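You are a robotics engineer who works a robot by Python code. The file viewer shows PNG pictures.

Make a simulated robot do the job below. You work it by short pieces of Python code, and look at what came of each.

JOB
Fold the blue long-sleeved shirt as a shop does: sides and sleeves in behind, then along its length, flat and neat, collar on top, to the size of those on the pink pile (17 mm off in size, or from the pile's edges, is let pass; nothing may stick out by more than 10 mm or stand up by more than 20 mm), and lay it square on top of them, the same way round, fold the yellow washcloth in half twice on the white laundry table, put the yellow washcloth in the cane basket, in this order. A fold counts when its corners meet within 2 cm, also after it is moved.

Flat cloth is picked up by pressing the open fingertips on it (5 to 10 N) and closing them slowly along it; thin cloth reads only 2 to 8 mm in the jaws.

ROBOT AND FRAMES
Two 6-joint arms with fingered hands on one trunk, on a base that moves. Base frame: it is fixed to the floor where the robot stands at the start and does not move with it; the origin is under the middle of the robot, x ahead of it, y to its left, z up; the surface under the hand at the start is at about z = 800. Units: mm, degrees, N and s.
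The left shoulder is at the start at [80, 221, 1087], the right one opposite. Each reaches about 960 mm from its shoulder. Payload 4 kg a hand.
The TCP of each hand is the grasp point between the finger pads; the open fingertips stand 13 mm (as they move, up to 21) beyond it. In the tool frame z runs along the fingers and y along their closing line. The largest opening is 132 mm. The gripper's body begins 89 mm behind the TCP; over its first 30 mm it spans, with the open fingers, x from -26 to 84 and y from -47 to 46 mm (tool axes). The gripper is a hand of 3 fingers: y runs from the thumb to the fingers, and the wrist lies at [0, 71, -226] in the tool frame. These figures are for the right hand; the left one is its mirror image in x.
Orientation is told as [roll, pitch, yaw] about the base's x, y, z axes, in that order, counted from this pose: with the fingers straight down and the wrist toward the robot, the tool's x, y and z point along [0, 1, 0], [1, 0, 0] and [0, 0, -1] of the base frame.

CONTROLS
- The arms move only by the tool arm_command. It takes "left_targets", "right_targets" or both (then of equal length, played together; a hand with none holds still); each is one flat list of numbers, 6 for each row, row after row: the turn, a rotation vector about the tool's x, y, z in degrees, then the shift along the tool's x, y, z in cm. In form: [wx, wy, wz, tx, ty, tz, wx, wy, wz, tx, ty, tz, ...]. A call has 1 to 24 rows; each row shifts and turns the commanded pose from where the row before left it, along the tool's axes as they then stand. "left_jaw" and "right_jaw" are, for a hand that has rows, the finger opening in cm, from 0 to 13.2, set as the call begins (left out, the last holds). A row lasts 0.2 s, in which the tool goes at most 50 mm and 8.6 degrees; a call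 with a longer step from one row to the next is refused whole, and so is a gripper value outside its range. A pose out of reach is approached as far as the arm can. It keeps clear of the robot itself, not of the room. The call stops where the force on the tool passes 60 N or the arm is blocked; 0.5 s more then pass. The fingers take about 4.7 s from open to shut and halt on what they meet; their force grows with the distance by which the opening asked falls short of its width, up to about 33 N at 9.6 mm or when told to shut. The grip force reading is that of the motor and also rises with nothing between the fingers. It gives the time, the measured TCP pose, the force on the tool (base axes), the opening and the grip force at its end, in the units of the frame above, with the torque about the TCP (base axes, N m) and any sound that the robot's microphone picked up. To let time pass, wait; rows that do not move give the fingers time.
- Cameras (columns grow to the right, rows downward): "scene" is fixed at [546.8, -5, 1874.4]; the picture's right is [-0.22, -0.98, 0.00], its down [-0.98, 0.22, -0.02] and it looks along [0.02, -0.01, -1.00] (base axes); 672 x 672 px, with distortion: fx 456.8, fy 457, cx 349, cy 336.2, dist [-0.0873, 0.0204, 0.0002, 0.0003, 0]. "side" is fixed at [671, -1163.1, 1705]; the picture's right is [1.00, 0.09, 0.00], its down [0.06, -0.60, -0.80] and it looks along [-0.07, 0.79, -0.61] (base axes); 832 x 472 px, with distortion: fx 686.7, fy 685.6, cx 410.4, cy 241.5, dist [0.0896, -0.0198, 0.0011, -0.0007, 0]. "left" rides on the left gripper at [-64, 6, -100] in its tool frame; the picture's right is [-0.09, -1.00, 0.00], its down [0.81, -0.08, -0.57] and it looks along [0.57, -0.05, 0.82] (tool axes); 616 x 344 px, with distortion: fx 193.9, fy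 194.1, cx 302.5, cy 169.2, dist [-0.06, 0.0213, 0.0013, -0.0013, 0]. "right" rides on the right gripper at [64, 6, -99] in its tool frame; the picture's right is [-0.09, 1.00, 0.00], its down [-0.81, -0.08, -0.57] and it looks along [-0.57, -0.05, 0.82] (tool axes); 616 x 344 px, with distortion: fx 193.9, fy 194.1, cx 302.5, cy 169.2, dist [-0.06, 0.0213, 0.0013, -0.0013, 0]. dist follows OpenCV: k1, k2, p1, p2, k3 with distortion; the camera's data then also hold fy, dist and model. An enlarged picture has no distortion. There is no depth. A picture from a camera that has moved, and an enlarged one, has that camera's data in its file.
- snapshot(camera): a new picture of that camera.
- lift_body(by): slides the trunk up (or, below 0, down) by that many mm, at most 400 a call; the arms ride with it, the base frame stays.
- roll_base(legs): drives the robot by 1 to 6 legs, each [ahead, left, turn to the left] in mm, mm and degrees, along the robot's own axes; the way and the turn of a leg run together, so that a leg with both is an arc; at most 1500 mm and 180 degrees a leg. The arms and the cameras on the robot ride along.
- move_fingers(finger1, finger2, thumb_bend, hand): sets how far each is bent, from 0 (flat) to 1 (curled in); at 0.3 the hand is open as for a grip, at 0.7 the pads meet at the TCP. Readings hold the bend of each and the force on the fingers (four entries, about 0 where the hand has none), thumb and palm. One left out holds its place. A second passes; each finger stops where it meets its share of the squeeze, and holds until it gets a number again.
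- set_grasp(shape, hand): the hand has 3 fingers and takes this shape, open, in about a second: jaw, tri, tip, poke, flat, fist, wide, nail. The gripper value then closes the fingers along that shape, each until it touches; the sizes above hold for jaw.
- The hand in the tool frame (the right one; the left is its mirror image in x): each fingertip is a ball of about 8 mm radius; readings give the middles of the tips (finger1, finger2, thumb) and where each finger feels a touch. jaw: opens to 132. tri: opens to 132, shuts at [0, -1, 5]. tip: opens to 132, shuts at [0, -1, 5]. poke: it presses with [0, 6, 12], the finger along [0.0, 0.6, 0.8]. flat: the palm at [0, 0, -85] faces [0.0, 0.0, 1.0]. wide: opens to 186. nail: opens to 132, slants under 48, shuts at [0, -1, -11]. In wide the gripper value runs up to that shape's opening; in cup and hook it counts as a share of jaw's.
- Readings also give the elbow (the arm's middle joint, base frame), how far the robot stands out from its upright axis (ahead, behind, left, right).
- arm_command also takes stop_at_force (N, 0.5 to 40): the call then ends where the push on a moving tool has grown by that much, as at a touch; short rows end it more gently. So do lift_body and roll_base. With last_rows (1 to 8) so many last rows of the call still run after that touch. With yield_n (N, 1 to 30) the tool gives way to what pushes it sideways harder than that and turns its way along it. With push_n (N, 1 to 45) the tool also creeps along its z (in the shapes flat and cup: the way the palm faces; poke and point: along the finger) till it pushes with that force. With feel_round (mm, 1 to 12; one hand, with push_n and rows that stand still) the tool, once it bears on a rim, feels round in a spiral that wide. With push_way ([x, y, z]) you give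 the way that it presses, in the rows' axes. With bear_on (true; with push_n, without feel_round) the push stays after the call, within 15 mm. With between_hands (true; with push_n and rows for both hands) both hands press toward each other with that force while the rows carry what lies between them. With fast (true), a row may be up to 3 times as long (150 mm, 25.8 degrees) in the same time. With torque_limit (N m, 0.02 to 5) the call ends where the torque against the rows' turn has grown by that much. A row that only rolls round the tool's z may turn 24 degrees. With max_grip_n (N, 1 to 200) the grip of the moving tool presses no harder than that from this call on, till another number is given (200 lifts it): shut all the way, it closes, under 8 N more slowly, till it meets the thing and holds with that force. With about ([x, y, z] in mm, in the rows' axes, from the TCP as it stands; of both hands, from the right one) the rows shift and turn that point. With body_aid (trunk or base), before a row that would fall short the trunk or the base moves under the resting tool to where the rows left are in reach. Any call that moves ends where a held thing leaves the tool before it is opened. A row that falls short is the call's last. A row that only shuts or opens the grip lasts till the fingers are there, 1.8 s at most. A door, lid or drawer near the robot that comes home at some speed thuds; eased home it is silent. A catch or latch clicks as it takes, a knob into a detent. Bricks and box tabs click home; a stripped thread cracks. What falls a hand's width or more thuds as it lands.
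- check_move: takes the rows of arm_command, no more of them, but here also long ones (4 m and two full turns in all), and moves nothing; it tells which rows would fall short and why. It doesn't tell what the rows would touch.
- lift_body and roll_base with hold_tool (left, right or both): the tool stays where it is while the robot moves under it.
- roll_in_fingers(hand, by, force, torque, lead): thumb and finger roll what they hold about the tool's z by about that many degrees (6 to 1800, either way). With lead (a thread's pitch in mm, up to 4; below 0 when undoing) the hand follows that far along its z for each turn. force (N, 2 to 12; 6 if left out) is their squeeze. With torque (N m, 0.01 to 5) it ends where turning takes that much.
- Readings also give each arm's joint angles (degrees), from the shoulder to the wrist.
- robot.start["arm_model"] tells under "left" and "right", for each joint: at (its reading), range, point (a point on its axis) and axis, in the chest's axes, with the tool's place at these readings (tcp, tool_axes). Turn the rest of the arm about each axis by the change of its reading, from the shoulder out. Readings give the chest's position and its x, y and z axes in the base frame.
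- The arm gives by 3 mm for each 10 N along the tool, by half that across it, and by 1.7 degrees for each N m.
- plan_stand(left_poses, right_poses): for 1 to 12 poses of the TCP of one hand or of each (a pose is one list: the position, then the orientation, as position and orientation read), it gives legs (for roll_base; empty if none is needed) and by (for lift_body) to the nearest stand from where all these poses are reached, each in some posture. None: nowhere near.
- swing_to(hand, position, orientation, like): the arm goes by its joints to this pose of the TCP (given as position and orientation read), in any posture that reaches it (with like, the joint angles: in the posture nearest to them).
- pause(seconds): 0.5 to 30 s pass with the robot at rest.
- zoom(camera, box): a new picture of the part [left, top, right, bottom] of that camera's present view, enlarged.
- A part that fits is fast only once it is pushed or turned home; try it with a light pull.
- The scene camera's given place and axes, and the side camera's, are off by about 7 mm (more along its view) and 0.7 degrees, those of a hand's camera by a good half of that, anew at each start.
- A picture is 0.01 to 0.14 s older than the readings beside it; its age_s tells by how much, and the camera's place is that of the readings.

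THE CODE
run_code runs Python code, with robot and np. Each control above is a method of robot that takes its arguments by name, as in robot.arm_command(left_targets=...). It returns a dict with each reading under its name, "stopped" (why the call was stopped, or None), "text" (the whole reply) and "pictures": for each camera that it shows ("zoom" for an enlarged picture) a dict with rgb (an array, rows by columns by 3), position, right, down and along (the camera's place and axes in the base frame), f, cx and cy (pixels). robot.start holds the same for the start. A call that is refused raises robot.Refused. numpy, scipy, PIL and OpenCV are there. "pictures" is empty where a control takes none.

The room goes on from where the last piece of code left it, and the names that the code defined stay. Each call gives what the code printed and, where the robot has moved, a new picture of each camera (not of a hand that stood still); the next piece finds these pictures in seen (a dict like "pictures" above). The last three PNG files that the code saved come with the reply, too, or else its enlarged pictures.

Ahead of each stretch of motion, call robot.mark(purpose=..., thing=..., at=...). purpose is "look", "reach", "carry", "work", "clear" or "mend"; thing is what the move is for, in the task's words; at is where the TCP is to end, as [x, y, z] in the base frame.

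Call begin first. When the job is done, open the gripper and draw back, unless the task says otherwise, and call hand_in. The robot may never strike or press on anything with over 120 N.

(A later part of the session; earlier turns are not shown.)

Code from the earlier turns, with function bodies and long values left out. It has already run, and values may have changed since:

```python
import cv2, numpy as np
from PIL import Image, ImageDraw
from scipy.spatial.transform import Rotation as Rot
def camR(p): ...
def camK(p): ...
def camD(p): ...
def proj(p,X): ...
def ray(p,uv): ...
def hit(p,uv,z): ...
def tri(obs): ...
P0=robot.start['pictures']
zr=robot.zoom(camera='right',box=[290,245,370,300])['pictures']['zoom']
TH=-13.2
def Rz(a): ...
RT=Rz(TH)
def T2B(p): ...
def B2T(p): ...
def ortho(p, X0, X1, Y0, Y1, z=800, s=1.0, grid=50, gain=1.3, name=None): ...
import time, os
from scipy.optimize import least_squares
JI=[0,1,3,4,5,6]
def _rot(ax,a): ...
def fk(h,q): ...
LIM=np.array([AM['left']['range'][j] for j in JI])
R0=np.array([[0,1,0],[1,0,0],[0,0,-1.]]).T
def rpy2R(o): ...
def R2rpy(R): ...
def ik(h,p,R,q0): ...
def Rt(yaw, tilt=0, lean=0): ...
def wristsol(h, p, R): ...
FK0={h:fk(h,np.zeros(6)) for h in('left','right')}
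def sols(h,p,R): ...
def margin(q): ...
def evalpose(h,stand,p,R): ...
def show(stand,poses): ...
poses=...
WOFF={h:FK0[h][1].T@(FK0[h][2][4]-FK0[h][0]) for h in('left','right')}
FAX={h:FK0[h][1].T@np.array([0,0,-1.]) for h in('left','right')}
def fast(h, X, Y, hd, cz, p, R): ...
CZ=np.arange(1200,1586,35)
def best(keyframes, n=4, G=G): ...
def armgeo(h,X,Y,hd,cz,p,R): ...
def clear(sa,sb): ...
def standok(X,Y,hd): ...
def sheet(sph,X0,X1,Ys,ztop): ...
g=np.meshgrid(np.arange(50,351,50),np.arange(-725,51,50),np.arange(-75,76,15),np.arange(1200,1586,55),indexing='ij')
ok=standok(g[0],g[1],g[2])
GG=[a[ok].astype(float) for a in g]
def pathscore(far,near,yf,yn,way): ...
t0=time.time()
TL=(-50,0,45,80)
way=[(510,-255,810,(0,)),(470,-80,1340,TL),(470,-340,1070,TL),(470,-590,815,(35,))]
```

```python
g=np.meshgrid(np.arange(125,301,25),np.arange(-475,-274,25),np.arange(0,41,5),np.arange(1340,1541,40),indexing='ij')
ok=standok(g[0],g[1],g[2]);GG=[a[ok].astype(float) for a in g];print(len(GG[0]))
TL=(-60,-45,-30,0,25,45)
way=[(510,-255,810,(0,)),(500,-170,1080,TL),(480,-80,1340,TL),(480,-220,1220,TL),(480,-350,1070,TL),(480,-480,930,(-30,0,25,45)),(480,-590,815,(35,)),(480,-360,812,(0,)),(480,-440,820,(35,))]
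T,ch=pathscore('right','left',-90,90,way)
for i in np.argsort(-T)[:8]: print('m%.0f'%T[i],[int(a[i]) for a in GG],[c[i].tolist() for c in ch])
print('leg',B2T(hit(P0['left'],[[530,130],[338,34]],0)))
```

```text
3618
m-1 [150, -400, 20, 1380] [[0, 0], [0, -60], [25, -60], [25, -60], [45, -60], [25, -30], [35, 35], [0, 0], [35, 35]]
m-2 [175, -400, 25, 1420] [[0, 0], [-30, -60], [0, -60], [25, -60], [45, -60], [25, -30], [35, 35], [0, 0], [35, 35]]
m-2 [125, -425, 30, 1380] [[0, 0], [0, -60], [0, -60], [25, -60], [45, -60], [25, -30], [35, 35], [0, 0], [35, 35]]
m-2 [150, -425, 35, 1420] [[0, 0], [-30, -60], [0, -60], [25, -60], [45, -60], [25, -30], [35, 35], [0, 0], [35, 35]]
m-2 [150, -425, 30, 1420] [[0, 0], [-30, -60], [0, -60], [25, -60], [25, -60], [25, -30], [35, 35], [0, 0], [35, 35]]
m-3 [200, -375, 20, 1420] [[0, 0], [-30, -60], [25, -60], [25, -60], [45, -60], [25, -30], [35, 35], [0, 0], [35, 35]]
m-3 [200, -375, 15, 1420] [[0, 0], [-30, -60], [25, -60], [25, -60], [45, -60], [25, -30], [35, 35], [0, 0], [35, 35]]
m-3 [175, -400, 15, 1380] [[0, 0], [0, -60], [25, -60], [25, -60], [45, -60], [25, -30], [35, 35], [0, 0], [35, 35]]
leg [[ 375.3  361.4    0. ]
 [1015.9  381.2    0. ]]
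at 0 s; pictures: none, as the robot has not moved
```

```python
def Rt_v(yaw,tilt,lean):
    # vectorised Rt
    a=Rot.from_euler('z',np.reshape(yaw,(-1,1)),degrees=True).as_matrix()
    b=Rot.from_euler('x',-np.reshape(tilt,(-1,1)),degrees=True).as_matrix();c=Rot.from_euler('y',np.reshape(lean,(-1,1)),degrees=True).as_matrix()
    return a@R0@b@c
def geo2(h,X,Y,hd,cz,p,R):
    a=np.radians(hd);sy=220.85 if h=='left' else -220.85
    sx=X+77.8*np.cos(a)-sy*np.sin(a);sY=Y+77.8*np.sin(a)+sy*np.cos(a)
    w=p+R@WOFF[h];f=R@FAX[h]
    dx,dy,dz=w[:,0]-sx,w[:,1]-sY,w[:,2]-cz;r=np.hypot(dx,dy);yaw=np.arctan2(dy,dx)
    la,lb=376.9,344.2;aa,ab=np.arctan2(38.6,374.9),np.arctan2(-37.3,342.2)
    D=np.hypot(r,dz);e=np.arccos(np.clip((D*D-la*la-lb*lb)/(2*la*lb),-1,1))
    q4=e-(ab-aa);q2=np.arctan2(r,-dz)-np.arctan2(lb*np.sin(e),la+lb*np.cos(e))-aa
    dirv=lambda t:np.stack([np.sin(t)*np.cos(yaw),np.sin(t)*np.sin(yaw),-np.cos(t)],-1)
    fa=dirv(q2+q4);q6=np.degrees(np.arccos(np.clip((fa*f).sum(1),-1,1)))
    y=(np.degrees(yaw-a)+180)%360-180
    S=np.stack([sx+0*r,sY+0*r,cz+0*r],-1);E=S+la*dirv(q2+aa)
    m=np.stack([107-np.abs(y),np.degrees(q2)+66,124-np.degrees(q2),147-np.degrees(q4),(721-D)/2,115-q6,q6-3,(r-100)/3,(E[:,2]-900)/3],1)
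    F=w-232*fa;hc=p+R@np.array([0,0,-115.]);cam=p+R@np.array([-64 if h=='left' else 64,6,-100.])
    sph=[(S+(E-S)*t,52) for t in(0,.25,.5,.75,1)]+[(F,50),((F+w)/2,42),(w,52),((w+hc)/2,45),(hc,48),(cam,28),(p+R@np.array([0,0,-50.]),38)]
    return m,sph
def clear2(sa,sb):
    A=np.stack([s[0] for s in sa],1);B=np.stack([s[0] for s in sb],1);ra=np.array([s[1] for s in sa]);rb=np.array([s[1] for s in sb])
    return (np.linalg.norm(A[:,:,None]-B[:,None],axis=-1)-ra[None,:,None]-rb[None,None]).reshape(len(A),-1).min(1)
WAY=np.array([(510,-255,810),(503,-200,980),(495,-140,1160),(480,-90,1330),(480,-220,1225),(480,-330,1120),(480,-430,1010),(480,-520,900),(480,-590,815)],float)
def optimise(far,near,yf,yn,st0,endtilt=30,way=WAY,trunk=False,M=12):
    n=len(way);Pn=way;Pf=way+[365,0,0]
    def unpack(x):
        A=np.zeros((n,2,3));A[1:-1]=x[5:].reshape(n-2,2,3);A[-1,:,0]=endtilt
        cz=np.full(n,x[3]*10);
        if trunk: cz[1:]=x[4]*10
        return (x[0]*10,x[1]*10,x[2],cz),A
    def parts(x):
        st,A=unpack(x)
        mf,sf=geo2(far,*st,Pf,Rt_v(yf+A[:,0,2],A[:,0,0]*np.sign(yf),A[:,0,1]))
        mn,sn=geo2(near,*st,Pn,Rt_v(yn+A[:,1,2],A[:,1,0]*np.sign(yn),A[:,1,1]))
        c=clear2(sf,sn)/3
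        sh=np.minimum(sheet(sf,Pn[:,0]-20,Pn[:,0]+400,Pn[:,1],Pn[:,2]),sheet(sn,Pn[:,0]-20,Pn[:,0]+400,Pn[:,1],Pn[:,2]))/2+10
        return st,A,mf,mn,c,sh
    def f(x):
        st,A,mf,mn,c,sh=parts(x)
        a=np.radians(st[2]);col=max(st[0]+u*np.cos(a)-v*np.sin(a) for u,v in((-60,80),(-60,-80),(-270,80),(-270,-80)))
        viol=np.minimum(np.r_[mf.ravel(),mn.ravel(),c,sh,(280-col)/2+M,(st[1]+680)/2+M,(1580-st[3])/2+M]-M,0)
        return np.r_[viol,(A*[.02,.12,.15]).ravel(),(np.diff(A,axis=0)*[.06,.1,.1]).ravel()]
    x0=np.r_[st0[0]/10,st0[1]/10,st0[2],st0[3]/10,st0[3]/10,np.zeros((n-2)*6)]
    r=least_squares(f,x0,max_nfev=60)
    st,A,mf,mn,c,sh=parts(r.x)
    return r.cost,st,A,(mf.min(),mn.min(),c.min()*3,sh.min())
t0=time.time();RES=[]
for far,near,yf,yn,st0 in[('right','left',-90,90,(175,-375,20,1420)),('right','left',-90,-90,(200,-650,60,1450)),('right','left',90,90,(250,-425,45,1475)),('left','right',90,-90,(250,-450,-25,1500)),('left','right',90,90,(200,-150,-30,1450)),('left','right',-90,-90,(200,-650,-10,1400))]:
    for tr in(False,True):
        c,st,A,m=optimise(far,near,yf,yn,st0,trunk=tr);RES.append((c,far,yf,yn,tr,st,A,m))
        print(far,yf,yn,tr,'cost %.0f'%c,np.round(st[:3]),st[3][[0,-1]].round(),np.round(m),'maxlean',np.abs(A[:,:,1]).max().round())
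print(time.time()-t0)
RES.sort(key=lambda r:r[0])
for r in RES[:3]: print(r[:5]);print(r[6].reshape(-1,6).round())
```

```text
right -90 90 False cost 22 [ 207. -424.   34.] [1471. 1471.] [11. 11. 34. 49.] maxlean 16.0
right -90 90 True cost 22 [ 207. -424.   34.] [1412. 1471.] [11. 11. 34. 49.] maxlean 16.0
right -90 -90 False cost 12 [ 211. -681.   71.] [1456. 1456.] [11.  9. 35. 66.] maxlean 4.0
right -90 -90 True cost 11 [ 212. -682.   68.] [1446. 1461.] [12.  9. 35. 66.] maxlean 4.0
right 90 90 False cost 160 [ 244. -435.   49.] [1490. 1490.] [11.  8. 29. 11.] maxlean 44.0
right 90 90 True cost 139 [ 233. -501.   53.] [1440. 1531.] [11. 10. 33. 12.] maxlean 41.0
left 90 -90 False cost 1554 [ 223. -359.  -29.] [1410. 1410.] [ -1.  -2. -10. -25.] maxlean 51.0
left 90 -90 True cost 1540 [ 219. -362.  -29.] [1540. 1400.] [  0.  -2.  -7. -24.] maxlean 51.0
left 90 90 False cost 864 [235. -12. -75.] [1272. 1272.] [-17.   4.  21.  -5.] maxlean 56.0
left 90 90 True cost 768 [242. -28. -70.] [1444. 1261.] [-15.   2.  14.  -3.] maxlean 36.0
left -90 -90 False cost 464 [ 209. -691.    1.] [1320. 1320.] [ -0.   5. -16.  11.] maxlean 22.0
left -90 -90 True cost 265 [ 292. -689.   14.] [1436. 1339.] [ 4. 10. 14. 11.] maxlean 30.0
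9.582106113433838
(np.float64(10.833187252598107), 'right', -90, -90, True)
[[ 0.  0.  0.  0.  0.  0.]
 [ 2. -0.  0.  4.  0. -0.]
 [ 4. -0.  0.  9.  0. -0.]
 [ 6. -0.  0. 14.  0. -0.]
 [ 9. -0.  0. 18.  1. -1.]
 [13. -0.  0. 17.  2. -2.]
 [18. -0.  0.  8.  4. -3.]
 [25. -1.  1. -7.  2. -1.]
 [30.  0.  0. 30.  0.  0.]]
(np.float64(12.164562387951042), 'right', -90, -90, False)
[[  0.   0.   0.   0.   0.   0.]
 [  2.  -0.   0.   4.   0.  -0.]
 [  4.  -0.   0.   8.   0.  -0.]
 [  6.  -0.   0.  13.   0.  -0.]
 [  9.  -0.   0.  17.   1.  -1.]
 [ 13.  -0.   0.  16.   2.  -2.]
 [ 18.  -0.   0.   7.   4.  -3.]
 [ 25.  -1.   1. -10.   2.  -1.]
 [ 30.   0.   0.  30.   0.   0.]]
(np.float64(22.030279087212485), 'right', -90, 90, False)
[[  0.   0.   0.   0.   0.   0.]
 [  3.   0.  -0. -22. -11.  10.]
 [  5.   0.  -0. -59. -16.  15.]
 [  9.   0.  -0. -63.  -8.   7.]
 [ 13.   0.  -0. -59.  -6.   6.]
 [ 16.  -0.  -0. -37.  -2.   2.]
 [ 20.  -0.  -0. -19.  -1.   0.]
 [ 26.  -1.  -1.  -2.  -1.   0.]
 [ 30.   0.   0.  30.   0.   0.]]
at 0 s; pictures: none, as the robot has not moved
```

```python
print('floor far', B2T(hit(P0['right'],[[230,283],[150,278],[286,290]],0)))
print('base outline', hit(P0['scene'],[[316,462],[330,432],[380,426],[430,427],[443,445],[457,505],[452,530],[326,535],[345,558]],250).round())
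WAY2=np.array([(510,-255,810),(500,-185,980),(485,-105,1160),(460,-40,1330),(460,-170,1225),(460,-280,1120),(460,-380,1010),(460,-470,900),(460,-540,815)],float)
for st0 in[(200,-620,60,1450)]:
    c,st,A,m=optimise('right','left',-90,-90,st0,way=WAY2,M=12);print(c,np.round(st[:3]),st[3][0],np.round(m));print(A.reshape(-1,6).round())
def legclear(X,Y,hd):
    p=Rz(-hd)@np.array([375-X,-1040-Y,0]);q=np.clip(p[:2],[-190,-160],[140,160]);return np.linalg.norm(p[:2]-q)-100-30
for stand in[(200,-630,65,1450),(200,-600,55,1450),(190,-640,70,1450)]:
    print(stand,'leg',legclear(*stand[:3]))
    tl=[0,2,4,8,12,15,15,15,30]
    n=len(WAY2)
    mf,sf=geo2('right',*stand,WAY2+[365,0,0],Rt_v(np.full(n,-90.),-np.array(tl),np.zeros(n)))
    mn,sn=geo2('left',*stand,WAY2,Rt_v(np.full(n,-90.),-np.array(tl),np.zeros(n)))
    print(mf.min(1).round(),mf.argmin(1),mn.min(1).round(),mn.argmin(1),clear2(sf,sn).round())
stand=(200,-630,65,1450)
show(stand,[(i,'right',w+[365,0,0],Rt(-90,-t)) for i,(w,t) in enumerate(zip(WAY2,tl))]+[(i,'left',w,Rt(-90,-t)) for i,(w,t) in enumerate(zip(WAY2,tl))])
```

```text
floor far [[ -296.5 -2936.6     0. ]
 [-1363.7 -2979.2     0. ]
 [  475.6 -3030.1     0. ]]
base outline [[ 160.  196.  250.]
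 [ 254.  123.  250.]
 [ 236.  -55.  250.]
 [ 193. -228.  250.]
 [ 120. -260.  250.]
 [-104. -264.  250.]
 [-190. -228.  250.]
 [-107.  219.  250.]
 [-204.  170.  250.]]
2.972902546989377 [ 223. -676.   72.] 1474.4491873967168 [12. 12. 36. 67.]
[[ 0.  0.  0.  0.  0.  0.]
 [ 2. -0.  0.  2.  0. -0.]
 [ 3. -0.  0.  5.  0. -0.]
 [ 5. -0.  0.  8.  0. -0.]
 [ 8. -0.  0. 12.  1. -0.]
 [11. -0.  0.  9.  1. -1.]
 [16. -0.  0.  4.  0. -0.]
 [23. -0.  0. -2.  1. -0.]
 [30.  0.  0. 30.  0.  0.]]
(200, -630, 65, 1450) leg 72.79449985395135
[16. 40. 29. 25. 19. 22. 25. 26. 21.] [4 5 5 5 5 5 5 5 5] [37. 24. 12.  5.  5.  7.  6.  6.  5.] [4 5 5 5 5 5 5 5 5] [131. 152. 198. 222. 186. 103.  28. -45.  19.]
(200, -600, 55, 1450) leg 115.91367284844966
[11. 39. 31. 28. 21. 23. 25. 27. 22.] [4 4 5 5 5 5 5 5 5] [34. 19.  6. -2. -1.  1. -1. -1. -0.] [5 5 5 5 5 5 5 5 5] [135. 152. 195. 218. 188. 108.  33. -38.  16.]
(190, -640, 70, 1450) leg 64.23531146556505
[16. 40. 28. 24. 19. 21. 23. 25. 20.] [4 5 5 5 5 5 5 5 5] [25. 27. 15.  9.  8.  9.  9. 10.  9.] [4 5 5 5 5 5 5 5 5] [126. 146. 194. 215. 175.  93.  17. -54.  25.]
0 right elbow [ 613. -519. 1147.] | m45 [ 28.  31.  47.  38. -57. 111.] | m22 [  28.   31.   47. -142.   57.  -69.]
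1 right elbow [ 611. -492. 1160.] | m40 [ 23.  34.  70.  31. -75. 131.] | m15 [  23.   34.   70. -149.   75.  -49.]
2 right elbow [ 641. -423. 1235.] | m27 [ 17.  49.  72.  28. -86. 145.] | m12 [  17.   49.   72. -152.   86.  -35.]
3 right elbow [ 653. -365. 1346.] | m19 [ 12.  68.  63.  27. -90. 153.] | m11 [  12.   68.   63. -153.   90.  -27.]
4 right elbow [ 639. -460. 1200.] | m19 [ 22.  42.  96.  35. -96. 151.] | m19 [  22.   42.   96. -145.   96.  -29.]
5 right elbow [ 587. -556. 1120.] | m22 [ 33.  23. 109.  44. -93. 141.] | m22 [  33.   23.  109. -136.   93.  -39.]
6 right elbow [ 524. -618. 1086.] | m25 [ 45.   9. 108.  50. -90. 124.] | m25 [  45.    9.  108. -130.   90.  -56.]
7 right elbow [ 485. -645. 1077.] | m26 [ 57.   2.  98.  54. -89. 103.] | m26 [  57.    2.   98. -126.   89.  -77.]
8 right elbow [ 501. -663. 1080.] | m21 [ 74.   5.  74.  69. -94.  76.] | m21 [  74.    5.   74. -111.   94. -104.]
0 left elbow [ 187. -420. 1110.] | m40 [-49.  19.  64. -40. -75. -99.] | m24 [-49.  19.  64. 140.  75.  81.]
1 left elbow [ 194. -396. 1117.] | m24 [ -42.   22.   89.  -38.  -91. -121.] | m22 [-42.  22.  89. 142.  91.  59.]
2 left elbow [ 250. -334. 1172.] | m12 [ -34.   37.   97.  -38. -103. -140.] | m12 [-34.  37.  97. 142. 103.  40.]
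3 left elbow [ 295. -266. 1268.] | m5 [ -28.   55.   94.  -39. -110. -154.] | m5 [-28.  55.  94. 141. 110.  26.]
4 left elbow [ 259. -370. 1164.] | m5 [ -42.   35.  112.  -51. -110. -148.] | m5 [-42.  35. 112. 129. 110.  32.]
5 left elbow [ 190. -444. 1109.] | m7 [ -57.   19.  115.  -59. -108. -131.] | m7 [-57.  19. 115. 121. 108.  49.]
6 left elbow [ 139. -475. 1089.] | m6 [ -70.   11.  106.  -60. -109. -110.] | m6 [-70.  11. 106. 120. 109.  70.]
7 left elbow [ 131. -495. 1088.] | m6 [ -82.   10.   88.  -56. -109.  -87.] | m6 [-82.  10.  88. 124. 109.  93.]
8 left elbow [ 190. -556. 1120.] | m5 [ -95.   23.   48.  -60. -110.  -60.] | m5 [-95.  23.  48. 120. 110. 120.]
at 0 s; pictures: none, as the robot has not moved
```

```python
def rep(stand,way,tf,tn,ln=None,yf=-90,yn=-90):
    n=len(way);ln=np.zeros(n) if ln is None else np.array(ln,float)
    mf,sf=geo2('right',*stand,way+[365,0,0],Rt_v(np.full(n,yf*1.),np.sign(yf)*np.array(tf),np.zeros(n)))
    mn,sn=geo2('left',*stand,way,Rt_v(np.full(n,yn*1.),np.sign(yn)*np.array(tn),ln))
    print(stand,'leg %.0f'%legclear(*stand[:3]));print('  R',mf.min(1).round(),mf.argmin(1),'\n  L',mn.min(1).round(),mn.argmin(1),'\n  clr',clear2(sf,sn).round())
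WAY3=np.array([(510,-255,810),(500,-170,980),(485,-70,1160),(460,20,1340),(460,-110,1235),(460,-225,1125),(460,-335,1010),(460,-390,950),(460,-440,895),(460,-480,850),(460,-510,815)],float)
for stand in[(200,-640,65,1490),(200,-640,72,1490),(200,-650,65,1510),(200,-650,60,1490)]:
    rep(stand,WAY3,[0,2,4,8,12,15,18,20,24,28,30],[0,2,4,8,10,10,8,8,10,18,30])
c,st,A,m=optimise('right','left',-90,-90,(200,-640,65,1490),way=WAY3,M=16);print(c,np.round(st[:3]),st[3][0],np.round(m));print(A.reshape(-1,6).round())
c,st,A,m=optimise('right','left',-90,90,(200,-400,30,1470),way=WAY3,M=16);print(c,np.round(st[:3]),st[3][0],np.round(m));print(A.reshape(-1,6).round())
```

```text
(200, -640, 65, 1490) leg 64
  R [ 2. 29. 28.  8. 29. 31. 35. 36. 34. 31. 29.] [4 4 4 4 5 5 5 5 5 5 5] 
  L [23. 31. 20. 14. 11. 13. 14. 15. 16. 15. 10.] [4 5 5 5 5 5 5 5 5 5 4] 
  clr [158. 153. 192. 216. 212. 164.  94.  57.   5.  -9.  54.]
(200, -640, 72, 1490) leg 58
  R [ 8. 38. 35. 20. 26. 29. 32. 32. 30. 27. 25.] [4 4 5 4 5 5 5 5 5 5 5] 
  L [13. 34. 23. 18. 14. 15. 16. 17. 18. 18.  7.] [4 5 5 5 5 5 5 5 5 5 4] 
  clr [138. 147. 191. 221. 201. 148.  72.  36. -19. -18.  59.]
(200, -650, 65, 1510) leg 56
  R [-7. 21. 22.  5. 32. 34. 38. 39. 37. 34. 29.] [4 4 4 4 5 5 5 5 5 5 4] 
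  L [15. 35. 23. 17. 14. 16. 17. 18. 19. 18.  4.] [4 5 5 5 5 5 5 5 5 5 4] 
  clr [175. 155. 190. 213. 213. 167. 102.  60.  18.  15.  76.]
(200, -650, 60, 1490) leg 66
  R [-7. 18. 15. -5. 33. 34. 38. 39. 38. 35. 33.] [4 4 4 4 5 5 5 5 5 5 5] 
  L [28. 31. 19. 13. 10. 12. 13. 14. 15. 13. 11.] [4 5 5 5 5 5 5 5 5 5 5] 
  clr [174. 160. 191. 209. 215. 178. 115.  78.  30.   6.  53.]
13.18408767527142 [ 220. -660.   74.] 1483.125745537077 [14. 13. 44. 71.]
[[  0.   0.   0.   0.   0.   0.]
 [  1.   0.  -0.   2.   0.  -0.]
 [  3.   0.  -0.   4.   0.  -0.]
 [  5.   0.  -0.   7.   0.  -0.]
 [  6.   0.  -0.  11.   0.  -0.]
 [  8.  -0.   0.   9.   1.  -0.]
 [ 11.  -0.   0.   4.   0.  -0.]
 [ 15.  -0.   0.  -1.   0.  -0.]
 [ 21.  -1.   0.  -5.   1.  -0.]
 [ 29.  -3.   2. -10.   2.  -0.]
 [ 30.   0.   0.  30.   0.   0.]]
39.67159281683655 [ 203. -387.   41.] 1496.8798567473093 [14. 15. 44. 57.]
[[  0.   0.   0.   0.   0.   0.]
 [  2.   0.  -0. -24. -12.  10.]
 [  5.   0.  -0. -64. -21.  20.]
 [  8.   0.  -0. -80. -14.  10.]
 [ 12.   0.  -0. -79. -14.  11.]
 [ 11.   0.  -0. -56. -11.  10.]
 [ 12.   0.  -0. -37.  -4.   3.]
 [ 14.  -0.  -0. -22.  -1.   1.]
 [ 17.  -0.  -0. -11.  -1.   0.]
 [ 23.  -0.  -1.   0.  -1.   0.]
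 [ 30.   0.   0.  30.   0.   0.]]
at 0 s; pictures: none, as the robot has not moved
```

```python
def mkway(Xe,Yh,L=525,H=1335):
    up=[(510+(Xe-510)*t,-255+(Yh+255)*t,810+(H-810)*t) for t in(0,.33,.66,1)]
    dn=[(Xe,Yh-L*t,815+(H-815)*(1-t)**0.93) for t in(.25,.5,.62,.72,.8,.86,.92,.96,1)]
    return np.array(up+dn,float)
def opt2(way,st0,endtilt,M=12,C=45):
    n=len(way);Pn=way;Pf=way+[365,0,0]
    def parts(x):
        A=np.zeros((n,2,2));A[1:]=x[5:].reshape(n-1,2,2)
        cz=np.full(n,x[4]*10);cz[0]=x[3]*10
        st=(x[0]*10,x[1]*10,x[2],cz)
        mf,sf=geo2('right',*st,Pf,Rt_v(np.full(n,-90.),-A[:,0,0],A[:,0,1]))
        mn,sn=geo2('left',*st,Pn,Rt_v(np.full(n,-90.),-A[:,1,0],A[:,1,1]))
        return st,A,mf,mn,clear2(sf,sn)
    def f(x):
        st,A,mf,mn,c=parts(x);a=np.radians(st[2]);col=st[0]-66*np.cos(a)+110*np.sin(a)
        viol=np.minimum(np.r_[mf.ravel()-M,mn.ravel()-M,(c-C)/3,(290-col)/2,(legclear(*st[:3])-55)/2,(1580-st[3])/2],0)
        return np.r_[viol,(A*[.02,.12]).ravel(),(np.diff(A,axis=0)*[.2,.25]).ravel(),(A[-1,:,0]-endtilt)*.5,(x[3]-x[4])*.05]
    r=least_squares(f,np.r_[st0[0]/10,st0[1]/10,st0[2],st0[3]/10,st0[3]/10,np.zeros((n-1)*4)],max_nfev=60)
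    st,A,mf,mn,c=parts(r.x);return r.cost,st,A,(mf.min(),mn.min(),c.min())
for Xe in(410,460,510):
  for Yh in(20,-30):
    c,st,A,m=opt2(mkway(Xe,Yh),(200,-640,65,1490),32)
    print(Xe,Yh,'cost %.0f'%c,np.round(st[:3]),st[3][[0,-1]].round(),np.round(m),'Ltilt',A[:,1,0].round().astype(int),'Llean',A[:,1,1].round().astype(int))
```

```text
410 20 cost 5 [ 216. -651.   60.] [1444. 1543.] [12. 12. 45.] Ltilt [ 0  2  4  6  8 10 12 15 17 20 23 26 31] Llean [0 0 0 0 0 0 0 0 0 1 1 1 1]
410 -30 cost 8 [ 203. -674.   57.] [1391. 1542.] [12. 12. 44.] Ltilt [ 0  3  7 10 10 11 12 12 13 14 19 23 30] Llean [0 0 0 1 1 1 1 1 2 4 4 5 6]
460 20 cost 6 [ 235. -646.   56.] [1451. 1532.] [12. 12. 45.] Ltilt [ 0  2  5  8  9 10 12 14 16 18 21 25 31] Llean [0 0 0 0 0 0 0 1 1 2 2 3 3]
460 -30 cost 9 [ 221. -669.   54.] [1398. 1529.] [12. 12. 44.] Ltilt [ 0  4  8 12 12 12 12 12 13 14 18 23 29] Llean [0 0 0 1 1 1 1 2 3 5 5 6 7]
510 20 cost 10 [ 241. -640.   54.] [1450. 1511.] [12. 12. 45.] Ltilt [ 0  3  6  9 10 11 12 13 14 16 20 25 30] Llean [0 0 0 0 0 1 1 1 2 4 4 4 6]
510 -30 cost 12 [ 243. -661.   50.] [1412. 1518.] [12. 12. 44.] Ltilt [ 0  5  9 14 13 13 13 12 13 13 17 22 29] Llean [0 0 1 1 1 1 2 3 4 5 6 7 9]
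at 0 s; pictures: none, as the robot has not moved
```

```python
from scipy.spatial.transform import Slerp
from scipy.interpolate import PchipInterpolator, CubicSpline
S=dict(robot.start);LOG=[]
def upd(r):
    S.update({k:v for k,v in r.items() if k not in('pictures','text')});return r
def poseB(h): return np.array(S[h+'_position'],float),rpy2R(S[h+'_orientation'])
def poseT(h):
    p,R=poseB(h);return B2T(p),RT.T@R
def torows(h,seq):
    p,R=poseT(h);rows=[]
    for q,Q in seq:
        rows+=list(np.degrees(Rot.from_matrix(R.T@Q).as_rotvec()))+list(R.T@(np.array(q)-p)/10);p,R=np.array(q,float),Q
    return [float(x) for x in rows]
def ease(n,a=.25):
    t=np.arange(1,n+1)/n;v=1/(1-a)
    return np.where(t<a,v*t*t/(2*a),np.where(t>1-a,1-v*(1-t)**2/(2*a),v*(t-a/2)))
def curve(h,keys,us=None):
    p,R=poseT(h);Ps=np.array([p]+[k[0] for k in keys],float);Rs=[R]
    for k in keys: Rs.append(Rs[-1] if k[1] is None else k[1])
    Rs=Rot.from_matrix(np.array(Rs))
    d=np.maximum(np.linalg.norm(np.diff(Ps,axis=0),axis=1),4*np.degrees((Rs[:-1].inv()*Rs[1:]).magnitude()))+1e-3
    u=np.r_[0,np.cumsum(d)]/d.sum() if us is None else np.r_[0,us]
    f=PchipInterpolator(u,Ps);sl=Slerp(u,Rs)
    return lambda t:list(zip(f(t),sl(np.clip(t,0,1)).as_matrix()))
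def plan(L=None,R=None,v=40,w=7.5,n=None,us=None,a=.25):
    cs={h:(k if callable(k) else curve(h,k,us)) for h,k in(('left',L),('right',R)) if k is not None}
    for m in([n] if n else range(1,97)):
        seqs={h:c(ease(m,a)) for h,c in cs.items()};rows={h:np.array(torows(h,s)).reshape(-1,6) for h,s in seqs.items()}
        if n or all(np.linalg.norm(r[:,3:],axis=1).max()*10<=v and np.linalg.norm(r[:,:3],axis=1).max()<=w for r in rows.values()): break
    return seqs
def standT():
    c=B2T(S['chest position']);ax=B2T(S['chest axes'][0]);return (c[0],c[1],np.degrees(np.arctan2(ax[1],ax[0])),c[2])
def audit(seqs,stand=None):
    st=stand or standT();n=len(next(iter(seqs.values())));G_={}
    for h in('left','right'):
        s=seqs.get(h) or [poseT(h)]*n
        G_[h]=geo2(h,*st,np.array([a for a,b in s],float),np.array([b for a,b in s]))
    names=['yaw','sh-','sh+','elb','reach','wrist','sing','axis','elbz']
    print('rows',n,*['%s m%.0f(%s@%d)'%(h,G_[h][0].min(),names[G_[h][0].min(0).argmin()],G_[h][0].min(1).argmin()) for h in seqs],'clr %.0f'%clear2(G_['left'][1],G_['right'][1]).min())
def chk(seqs):
    print(robot.check_move(**{h+'_targets':torows(h,s[:24]) for h,s in seqs.items()})['text'][:600])
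def brief(r=None):
    if r is not None and r.get('stopped'): print('STOPPED',r['stopped'])
    for h in('left','right'):
        p,R=poseT(h);print(h,'t',S['time_s'],p.round(1),'rpy',R2rpy(R).round(1),'F',B2T(S[h+'_wrist_force']).round(1),'w',S[h+'_gripper_width'],'g',S[h+'_grip_force'],'q',np.array(S[h+'_joint angles'])[JI].round())
def run(seqs,lj=None,rj=None,**kw):
    n=len(next(iter(seqs.values())));k=int(np.ceil(n/24));cut=np.linspace(0,n,k+1).round().astype(int)
    for a,b in zip(cut[:-1],cut[1:]):
        args={h+'_targets':torows(h,s[a:b]) for h,s in seqs.items()}
        if lj is not None: args['left_jaw']=lj/10
        if rj is not None: args['right_jaw']=rj/10
        r=upd(robot.arm_command(**args,**kw));LOG.append(r)
        if r.get('stopped'): break
    brief(r);return r
def mark(purpose,thing,atT): robot.mark(purpose=purpose,thing=thing,at=[float(x) for x in T2B(atT)])
sq=plan(L=[(B2T([380,221,548]),RT.T@rpy2R([0,-61,0])),(B2T([312,221,612]),RT.T@rpy2R([0,-70,0]))],v=35)
audit(sq);chk(sq)
for p,R in sq['left'][::2]: print(sols('left',T2B(p)-np.array(S['chest position']),RT@R)[0].round())
```

```text
rows 8 left m-59(elbz@0) clr 338
every row is in reach
left fingertips at the last pose, as now bent (base frame): [[341.0, 209.0, 680.0], [341.0, 233.0, 680.0], [289.0, 221.0, 541.0]]
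[  0. -21. 115.  -0. -77.   0.]
[  0. -32. 122.  -0. -71.   0.]
[  0. -43. 129.   0. -62.  -0.]
[  0. -54. 136.   0. -53.  -0.]
at 0 s; pictures: scene, side
```

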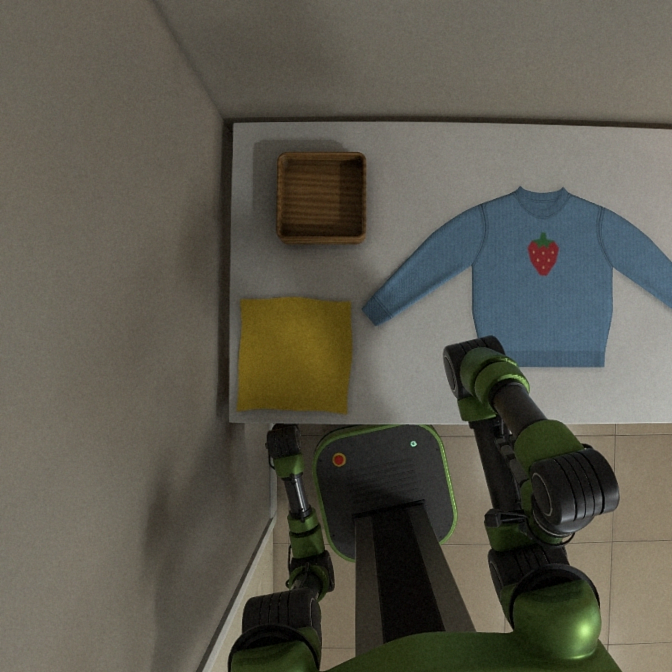

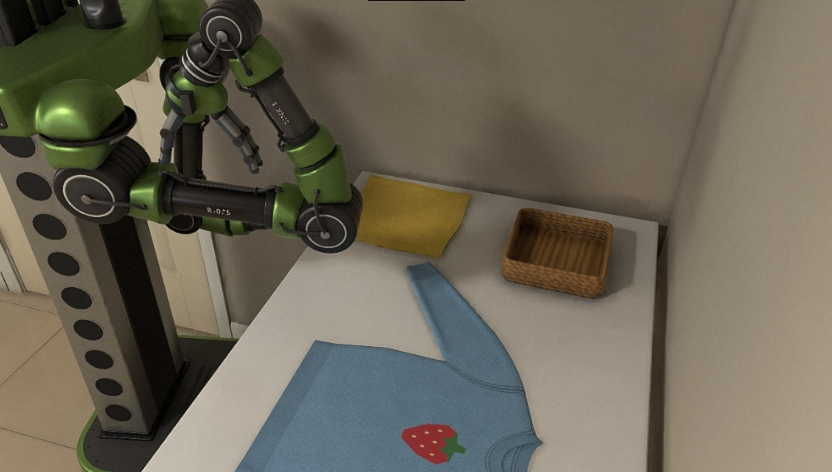

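```python
ZS={}
def zoomat(cam,pic,XT,half,name=None):
    uv=proj(pic,T2B(XT))[0];H,W=pic['rgb'].shape[:2];hx=half;hy=half*H/W
    cx=np.clip(uv[0],hx,W-hx);cy=np.clip(uv[1],hy,H-hy)
    z=robot.zoom(camera=cam,box=[int(round(cx-hx)),int(round(cy-hy)),int(round(cx+hx)),int(round(cy+hy))])['pictures']['zoom']
    if name: ZS[name]=z
    return z
ZS['pile0']=zr
for nm,X in(('sc_body',(700,-347,800)),('sc_cloth',(510,250,800)),('sc_basket',(880,190,850))): zoomat('scene',P0['scene'],X,110 if nm=='sc_body' else 80,nm)
zoomat('right',P0['right'],(480,-420,800),52,'r0_hem')
mark('reach','blue shirt',B2T([312,221,612]))
run(sq,lj=50)
mark('reach','blue shirt',B2T([312,221,969]))
r=upd(robot.lift_body(by=357));brief(r);print(S['left_fingertips'],S['chest position'])
pr=robot.snapshot(camera='right')['pictures']['right']
z=zoomat('right',pr,(515,-885,850),40,'pile1');Image.fromarray(z['rgb']).save('pile1.png')
```

```text
left t 2.3 [253.6 286.3 612.5] rpy [  0.2 -70.1  13.1] F [ 0.7 -0.   0.8] w 49.9 g 0.1 q [ -0. -56. 137.  -0. -51.   1.]
right t 2.3 [ 305.6 -149.5 1128.3] rpy [ 0.  -0.1 13.3] F [-0.3 -0.2  0. ] w 131.8 g 0.1 q [ -1.  76. 131.  -1. 113.   0.]
left t 7.2 [253.8 286.  968.3] rpy [  0.1 -70.1  13.2] F [-0.4 -0.2  0.7] w 50.2 g 0.1 q [ -0. -56. 137.  -0. -51.   1.]
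right t 7.2 [ 306.  -149.4 1484.6] rpy [ 0.  -0.1 13.2] F [-0.3 -0.2  0.1] w 131.8 g 0.1 q [ -1.  76. 131.  -1. 113.   1.]
[[-11.6, 32.9, 5.4], [12.7, 32.7, 4.8], [0.0, -34.5, 4.0]] [1.6, -0.0, 1443.9]
at 7 s; pictures: scene, right, left, side, pile1.png
```

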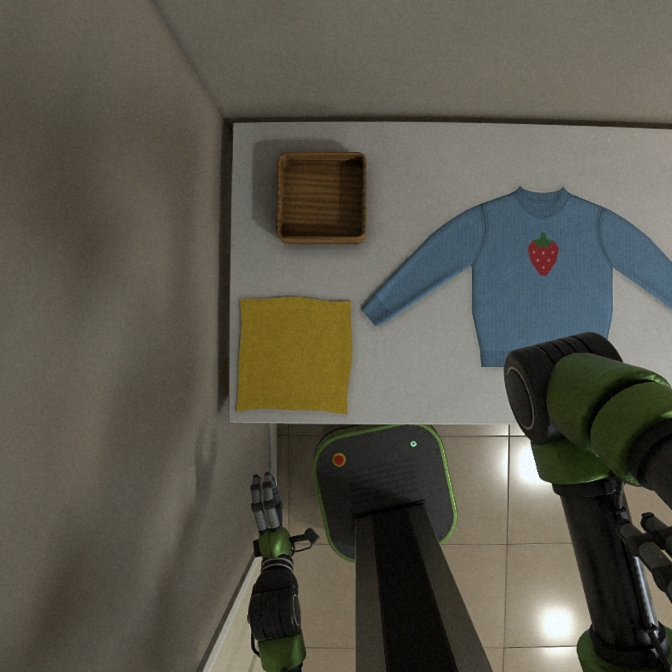

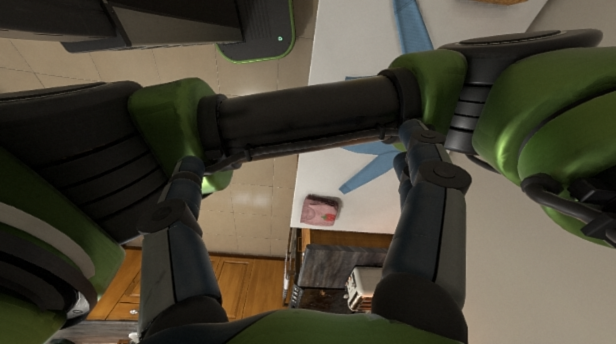

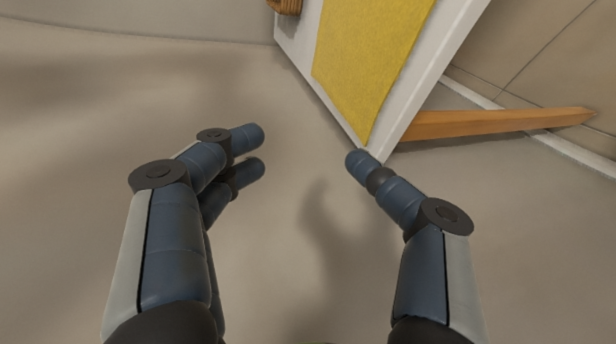

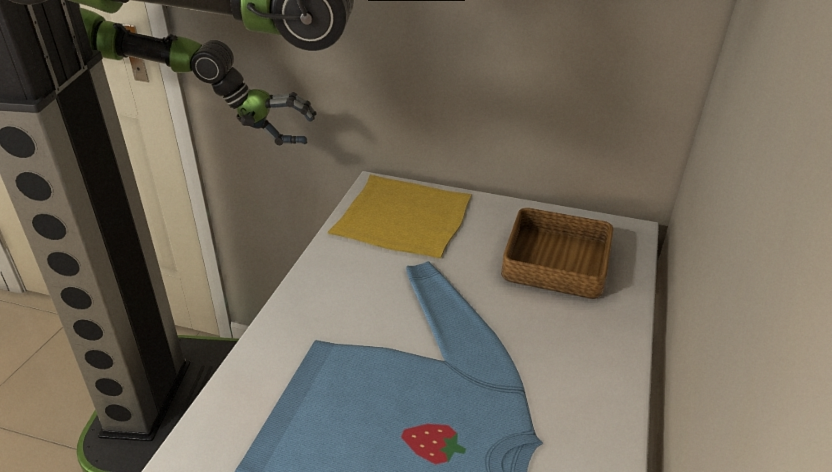

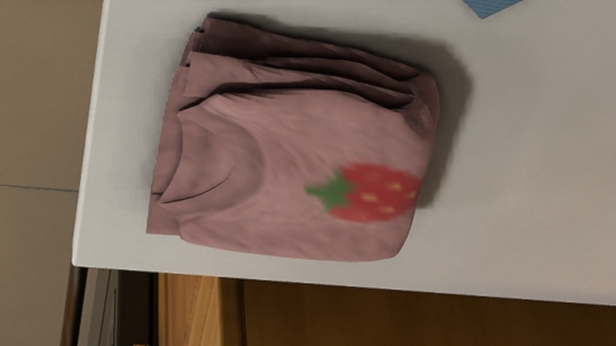

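```python
a,b=ZS['pile0'],ZS['pile1']
for nm,u,v in[('collarL',(155,154),(178,112)),('collarR',(131,230),(159,203)),('hemL',(166,106),(189,52)),('hemR',(121,251),(146,233)),('hemL0',(185,60),(208,14)),('stem',(292,232),(304,190)),('seed',(361,236),(368,196)),('seed2',(388,229),(396,186)),('tablecorner',(43,254),(73,264)),('cuff',(487,63),(481,19))]:
    X,e=tri([(a,u),(b,v)]);print(nm,B2T(X),np.round(e,1))
ims=[ortho(p,380,660,-1020,-750,z=z,s=2.0,gain=1.3) for p,z in((a,860),(b,860))]
Image.fromarray(np.hstack(ims)).save('pile_o.png')
ortho(robot.snapshot(camera='left')['pictures']['left'],300,700,50,450,s=2,name='cloth_l.png',gain=1);
```

```text
collarL [ 416.4 -861.7  823.9] [0.7 0.7]
collarR [ 413.8 -952.9  831.5] [0.5 0.5]
hemL [ 415.1 -801.3  824.1] [0.3 0.3]
hemR [ 410.2 -991.2  829. ] [0.9 0.9]
hemL0 [ 425.9 -783.6  802.1] [0.2 0.2]
stem [ 516.8 -904.   848.5] [1.1 1.1]
seed [ 565.3 -904.3  848. ] [1.2 1.2]
seed2 [ 582.  -890.8  848.4] [0. 0.]
tablecorner [  359.5 -1075.6   797.6] [0. 0.]
cuff [ 621.2 -761.1  801.8] [1.1 1.1]
at 7 s; pictures: pile_o.png, cloth_l.png
```

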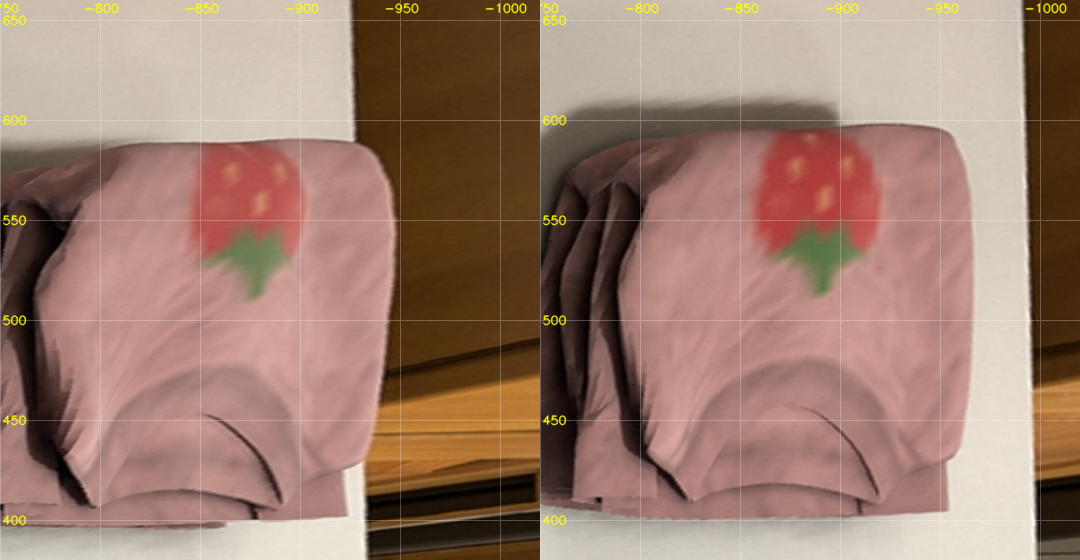

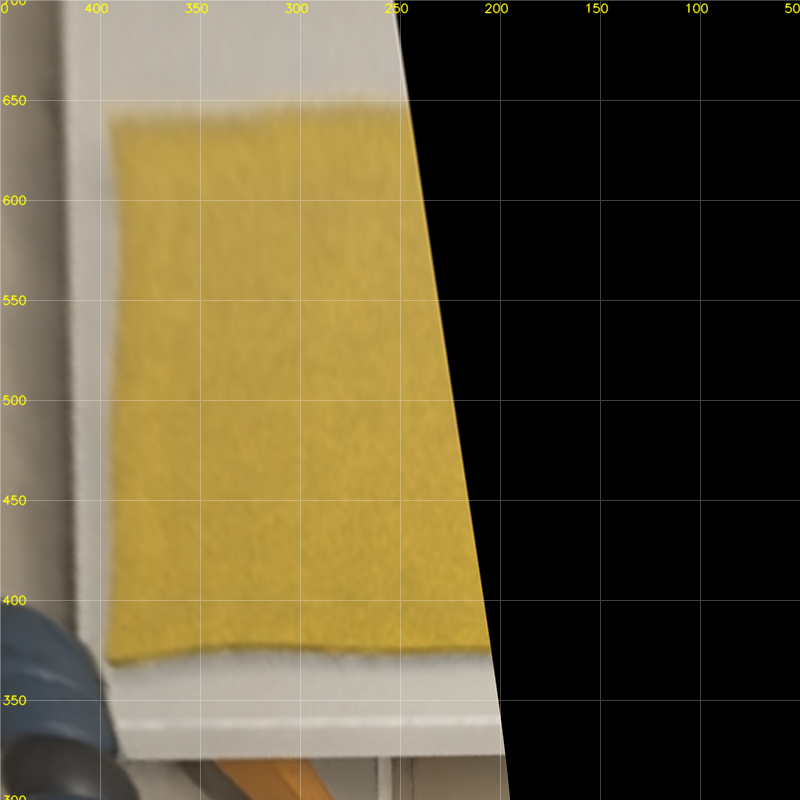

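```python
def tipsB(h):
    p,R=poseB(h);return p+np.array(S[h+'_fingertips'])@R.T
def snap(c): return robot.snapshot(camera=c)['pictures'][c]
CAL=[]
def calshots(h,cams=('scene','side'),half=36):
    for c in cams:
        pic=P0[c];uv=proj(pic,poseB(h)[0])[0];H,W=pic['rgb'].shape[:2]
        if 0<uv[0]<W and 0<uv[1]<H:
            z=zoomat(c,pic,poseT(h)[0],half if c=='scene' else half*1.9);CAL.append((c,z,tipsB(h)))
calshots('left')
zoomat('scene',P0['scene'],(700,-347,800),110,'sc_body2')
ZS['l0']=snap('left');ZS['l0_pose']=(poseB('left'),np.array(S['left_fingertips']))
ZS['l0z']=robot.zoom(camera='left',box=[220,95,400,196])['pictures']['zoom']
def legto(XT,YT,hdT):
    x,y,h=S['robot x, y, heading'];t=T2B([XT,YT,0]);d=Rz(-h)@(t-[x,y,0]);th=np.radians(hdT+TH-h)
    if abs(th)<1e-3: return [float(d[0]),float(d[1]),0.]
    V=np.array([[np.sin(th),-(1-np.cos(th))],[1-np.cos(th),np.sin(th)]])/th
    v=np.linalg.solve(V,d[:2]);return [float(v[0]),float(v[1]),float(np.degrees(th))]
leg=legto(212,-648,59);print(leg)
mark('reach','blue shirt',(532,-533,1485))
r=upd(robot.roll_base(legs=[leg]));brief(r);print(standT(),S['robot x, y, heading'])
ims=[]
for c,z,t in CAL:
    im=z['rgb'].copy()
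    for u in proj(z,t): cv2.circle(im,(int(u[0]),int(u[1])),4,(255,0,0),1)
    ims.append(cv2.resize(im,(int(im.shape[1]*500/im.shape[0]),500)))
Image.fromarray(np.hstack(ims)).save('cal.png')
```

```text
[-214.80342598517865, -667.4878687593771, 45.9]
left t 11.3 [ 182.9 -267.3  968.5] rpy [  0.  -70.1  59.7] F [-0.3  0.   1. ] w 50.2 g 0.1 q [ -0. -56. 137.  -0. -51.   0.]
right t 11.3 [ 534.5 -529.6 1485.8] rpy [ 0.   0.  59.7] F [0.2 0.1 0.5] w 131.8 g 0.1 q [ -1.  76. 131.  -1. 113.   0.]
(np.float64(216.11647310229347), np.float64(-646.839833385225), np.float64(59.67087775467496), np.float64(1443.7)) [63.3, -680.0, 46.5]
at 11 s; pictures: scene, right, left, side, cal.png
```

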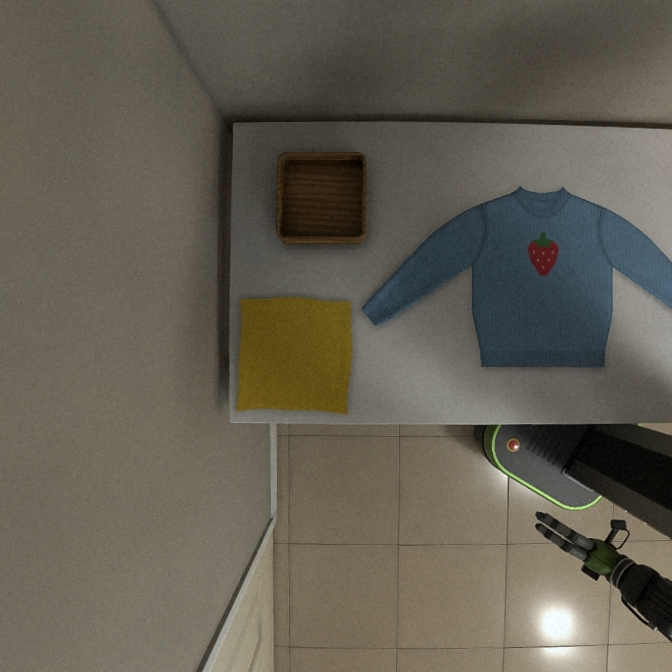

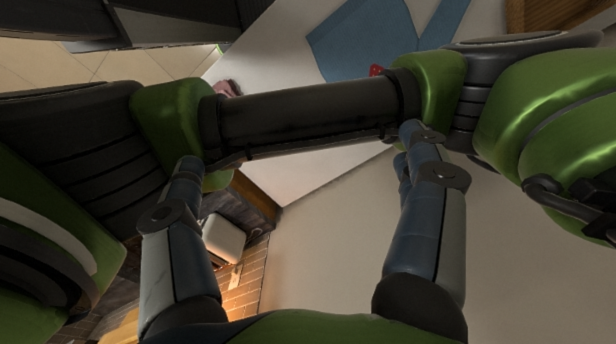

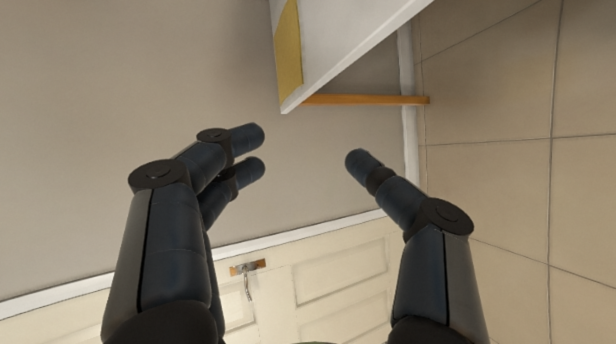

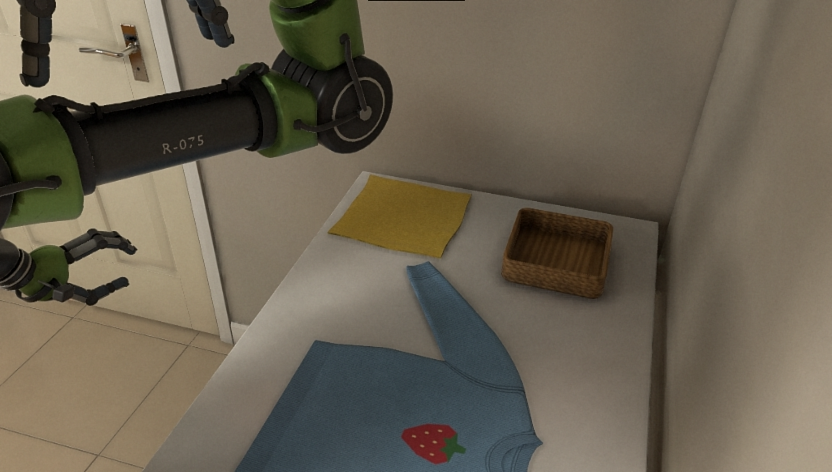

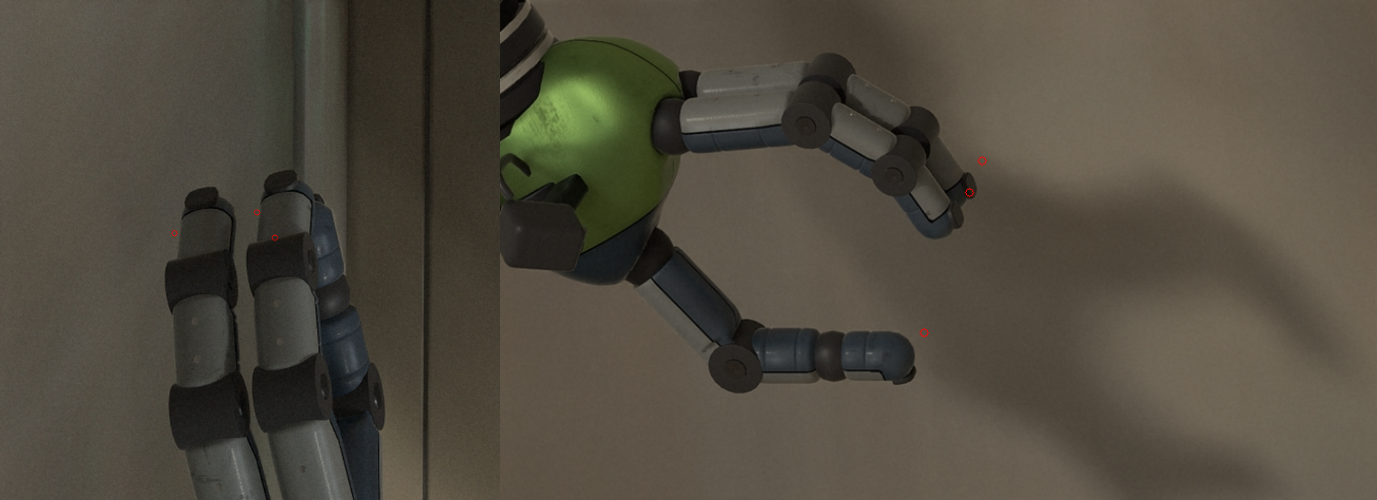

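```python
calshots('left')
st=standT()
def qsol(h,p,R,stand=None):
    r=evalpose(h,stand or standT(),p,R);return [q for m,q,_ in r if q[4]<0][0]
pR=np.array([862,-262,915.]);qR=qsol('right',pR,Rt(-90));print(qR)
like=[float(x) for x in(qR[0],qR[1],0,qR[2],qR[3],qR[4],qR[5])]
mark('reach','blue shirt',pR)
try:
    r=upd(robot.swing_to(hand='right',position=[float(x) for x in T2B(pR)],orientation=[float(x) for x in R2rpy(RT@Rt(-90))],like=like));brief(r)
except robot.Refused as e: print('refused',e)
def jcurve(h,qs):
    X,Y,hd,cz=standT();q0=np.array(S[h+'_joint angles'])[JI];Q=np.array([q0]+list(qs))
    d=np.abs(np.diff(Q,axis=0)).max(1);f=PchipInterpolator(np.r_[0,np.cumsum(d)]/d.sum(),Q)
    def F(q):
        p,R,_=fk(h,q);return Rz(hd)@p+[X,Y,cz],Rz(hd)@R
    p0,R0_=F(q0);p1,R1=poseT(h);dp=p1-p0;dr=Rot.from_matrix(R1@R0_.T).as_rotvec()
    return lambda ts:[(F(f(t))[0]+dp*(1-t),Rot.from_rotvec(dr*(1-t)).as_matrix()@F(f(t))[1]) for t in ts]
pL=np.array([505,-255,915.]);qL=qsol('left',pL,Rt(-90));print(qL)
sq=plan(L=jcurve('left',[qL]),v=45,w=8);audit(sq)
print(np.array([p for p,R in sq['left']])[::2].round())
```

```text
[ 18.9  27.1  71.3  30.8 -72.2 128.1]
left t 18.9 [ 184.4 -268.7  969.1] rpy [  0.3 -70.1  59.4] F [0.  0.  1.2] w 50.2 g 0.1 q [ -0. -56. 137.  -0. -51.   0.]
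right t 18.9 [ 862.  -262.1  914.6] rpy [  0.2  -0.3 -90.1] F [0.6 0.  1. ] w 131.8 g 0.1 q [ 18.  27.  72.  30. -72. 129.]
[ -41.4   12.9   92.3  -37.7  -90.3 -113.5]
rows 29 left m-18(axis@0) clr 142
[[ 186. -268.  968.]
 [ 195. -266.  962.]
 [ 215. -261.  949.]
 [ 244. -255.  930.]
 [ 278. -250.  909.]
 [ 311. -247.  890.]
 [ 342. -244.  874.]
 [ 371. -243.  864.]
 [ 399. -242.  859.]
 [ 426. -242.  860.]
 [ 452. -243.  869.]
 [ 475. -246.  884.]
 [ 492. -250.  900.]
 [ 502. -253.  911.]
 [ 505. -254.  915.]]
at 19 s; pictures: scene, right, side, 027_zoom.png, 028_zoom.png
```

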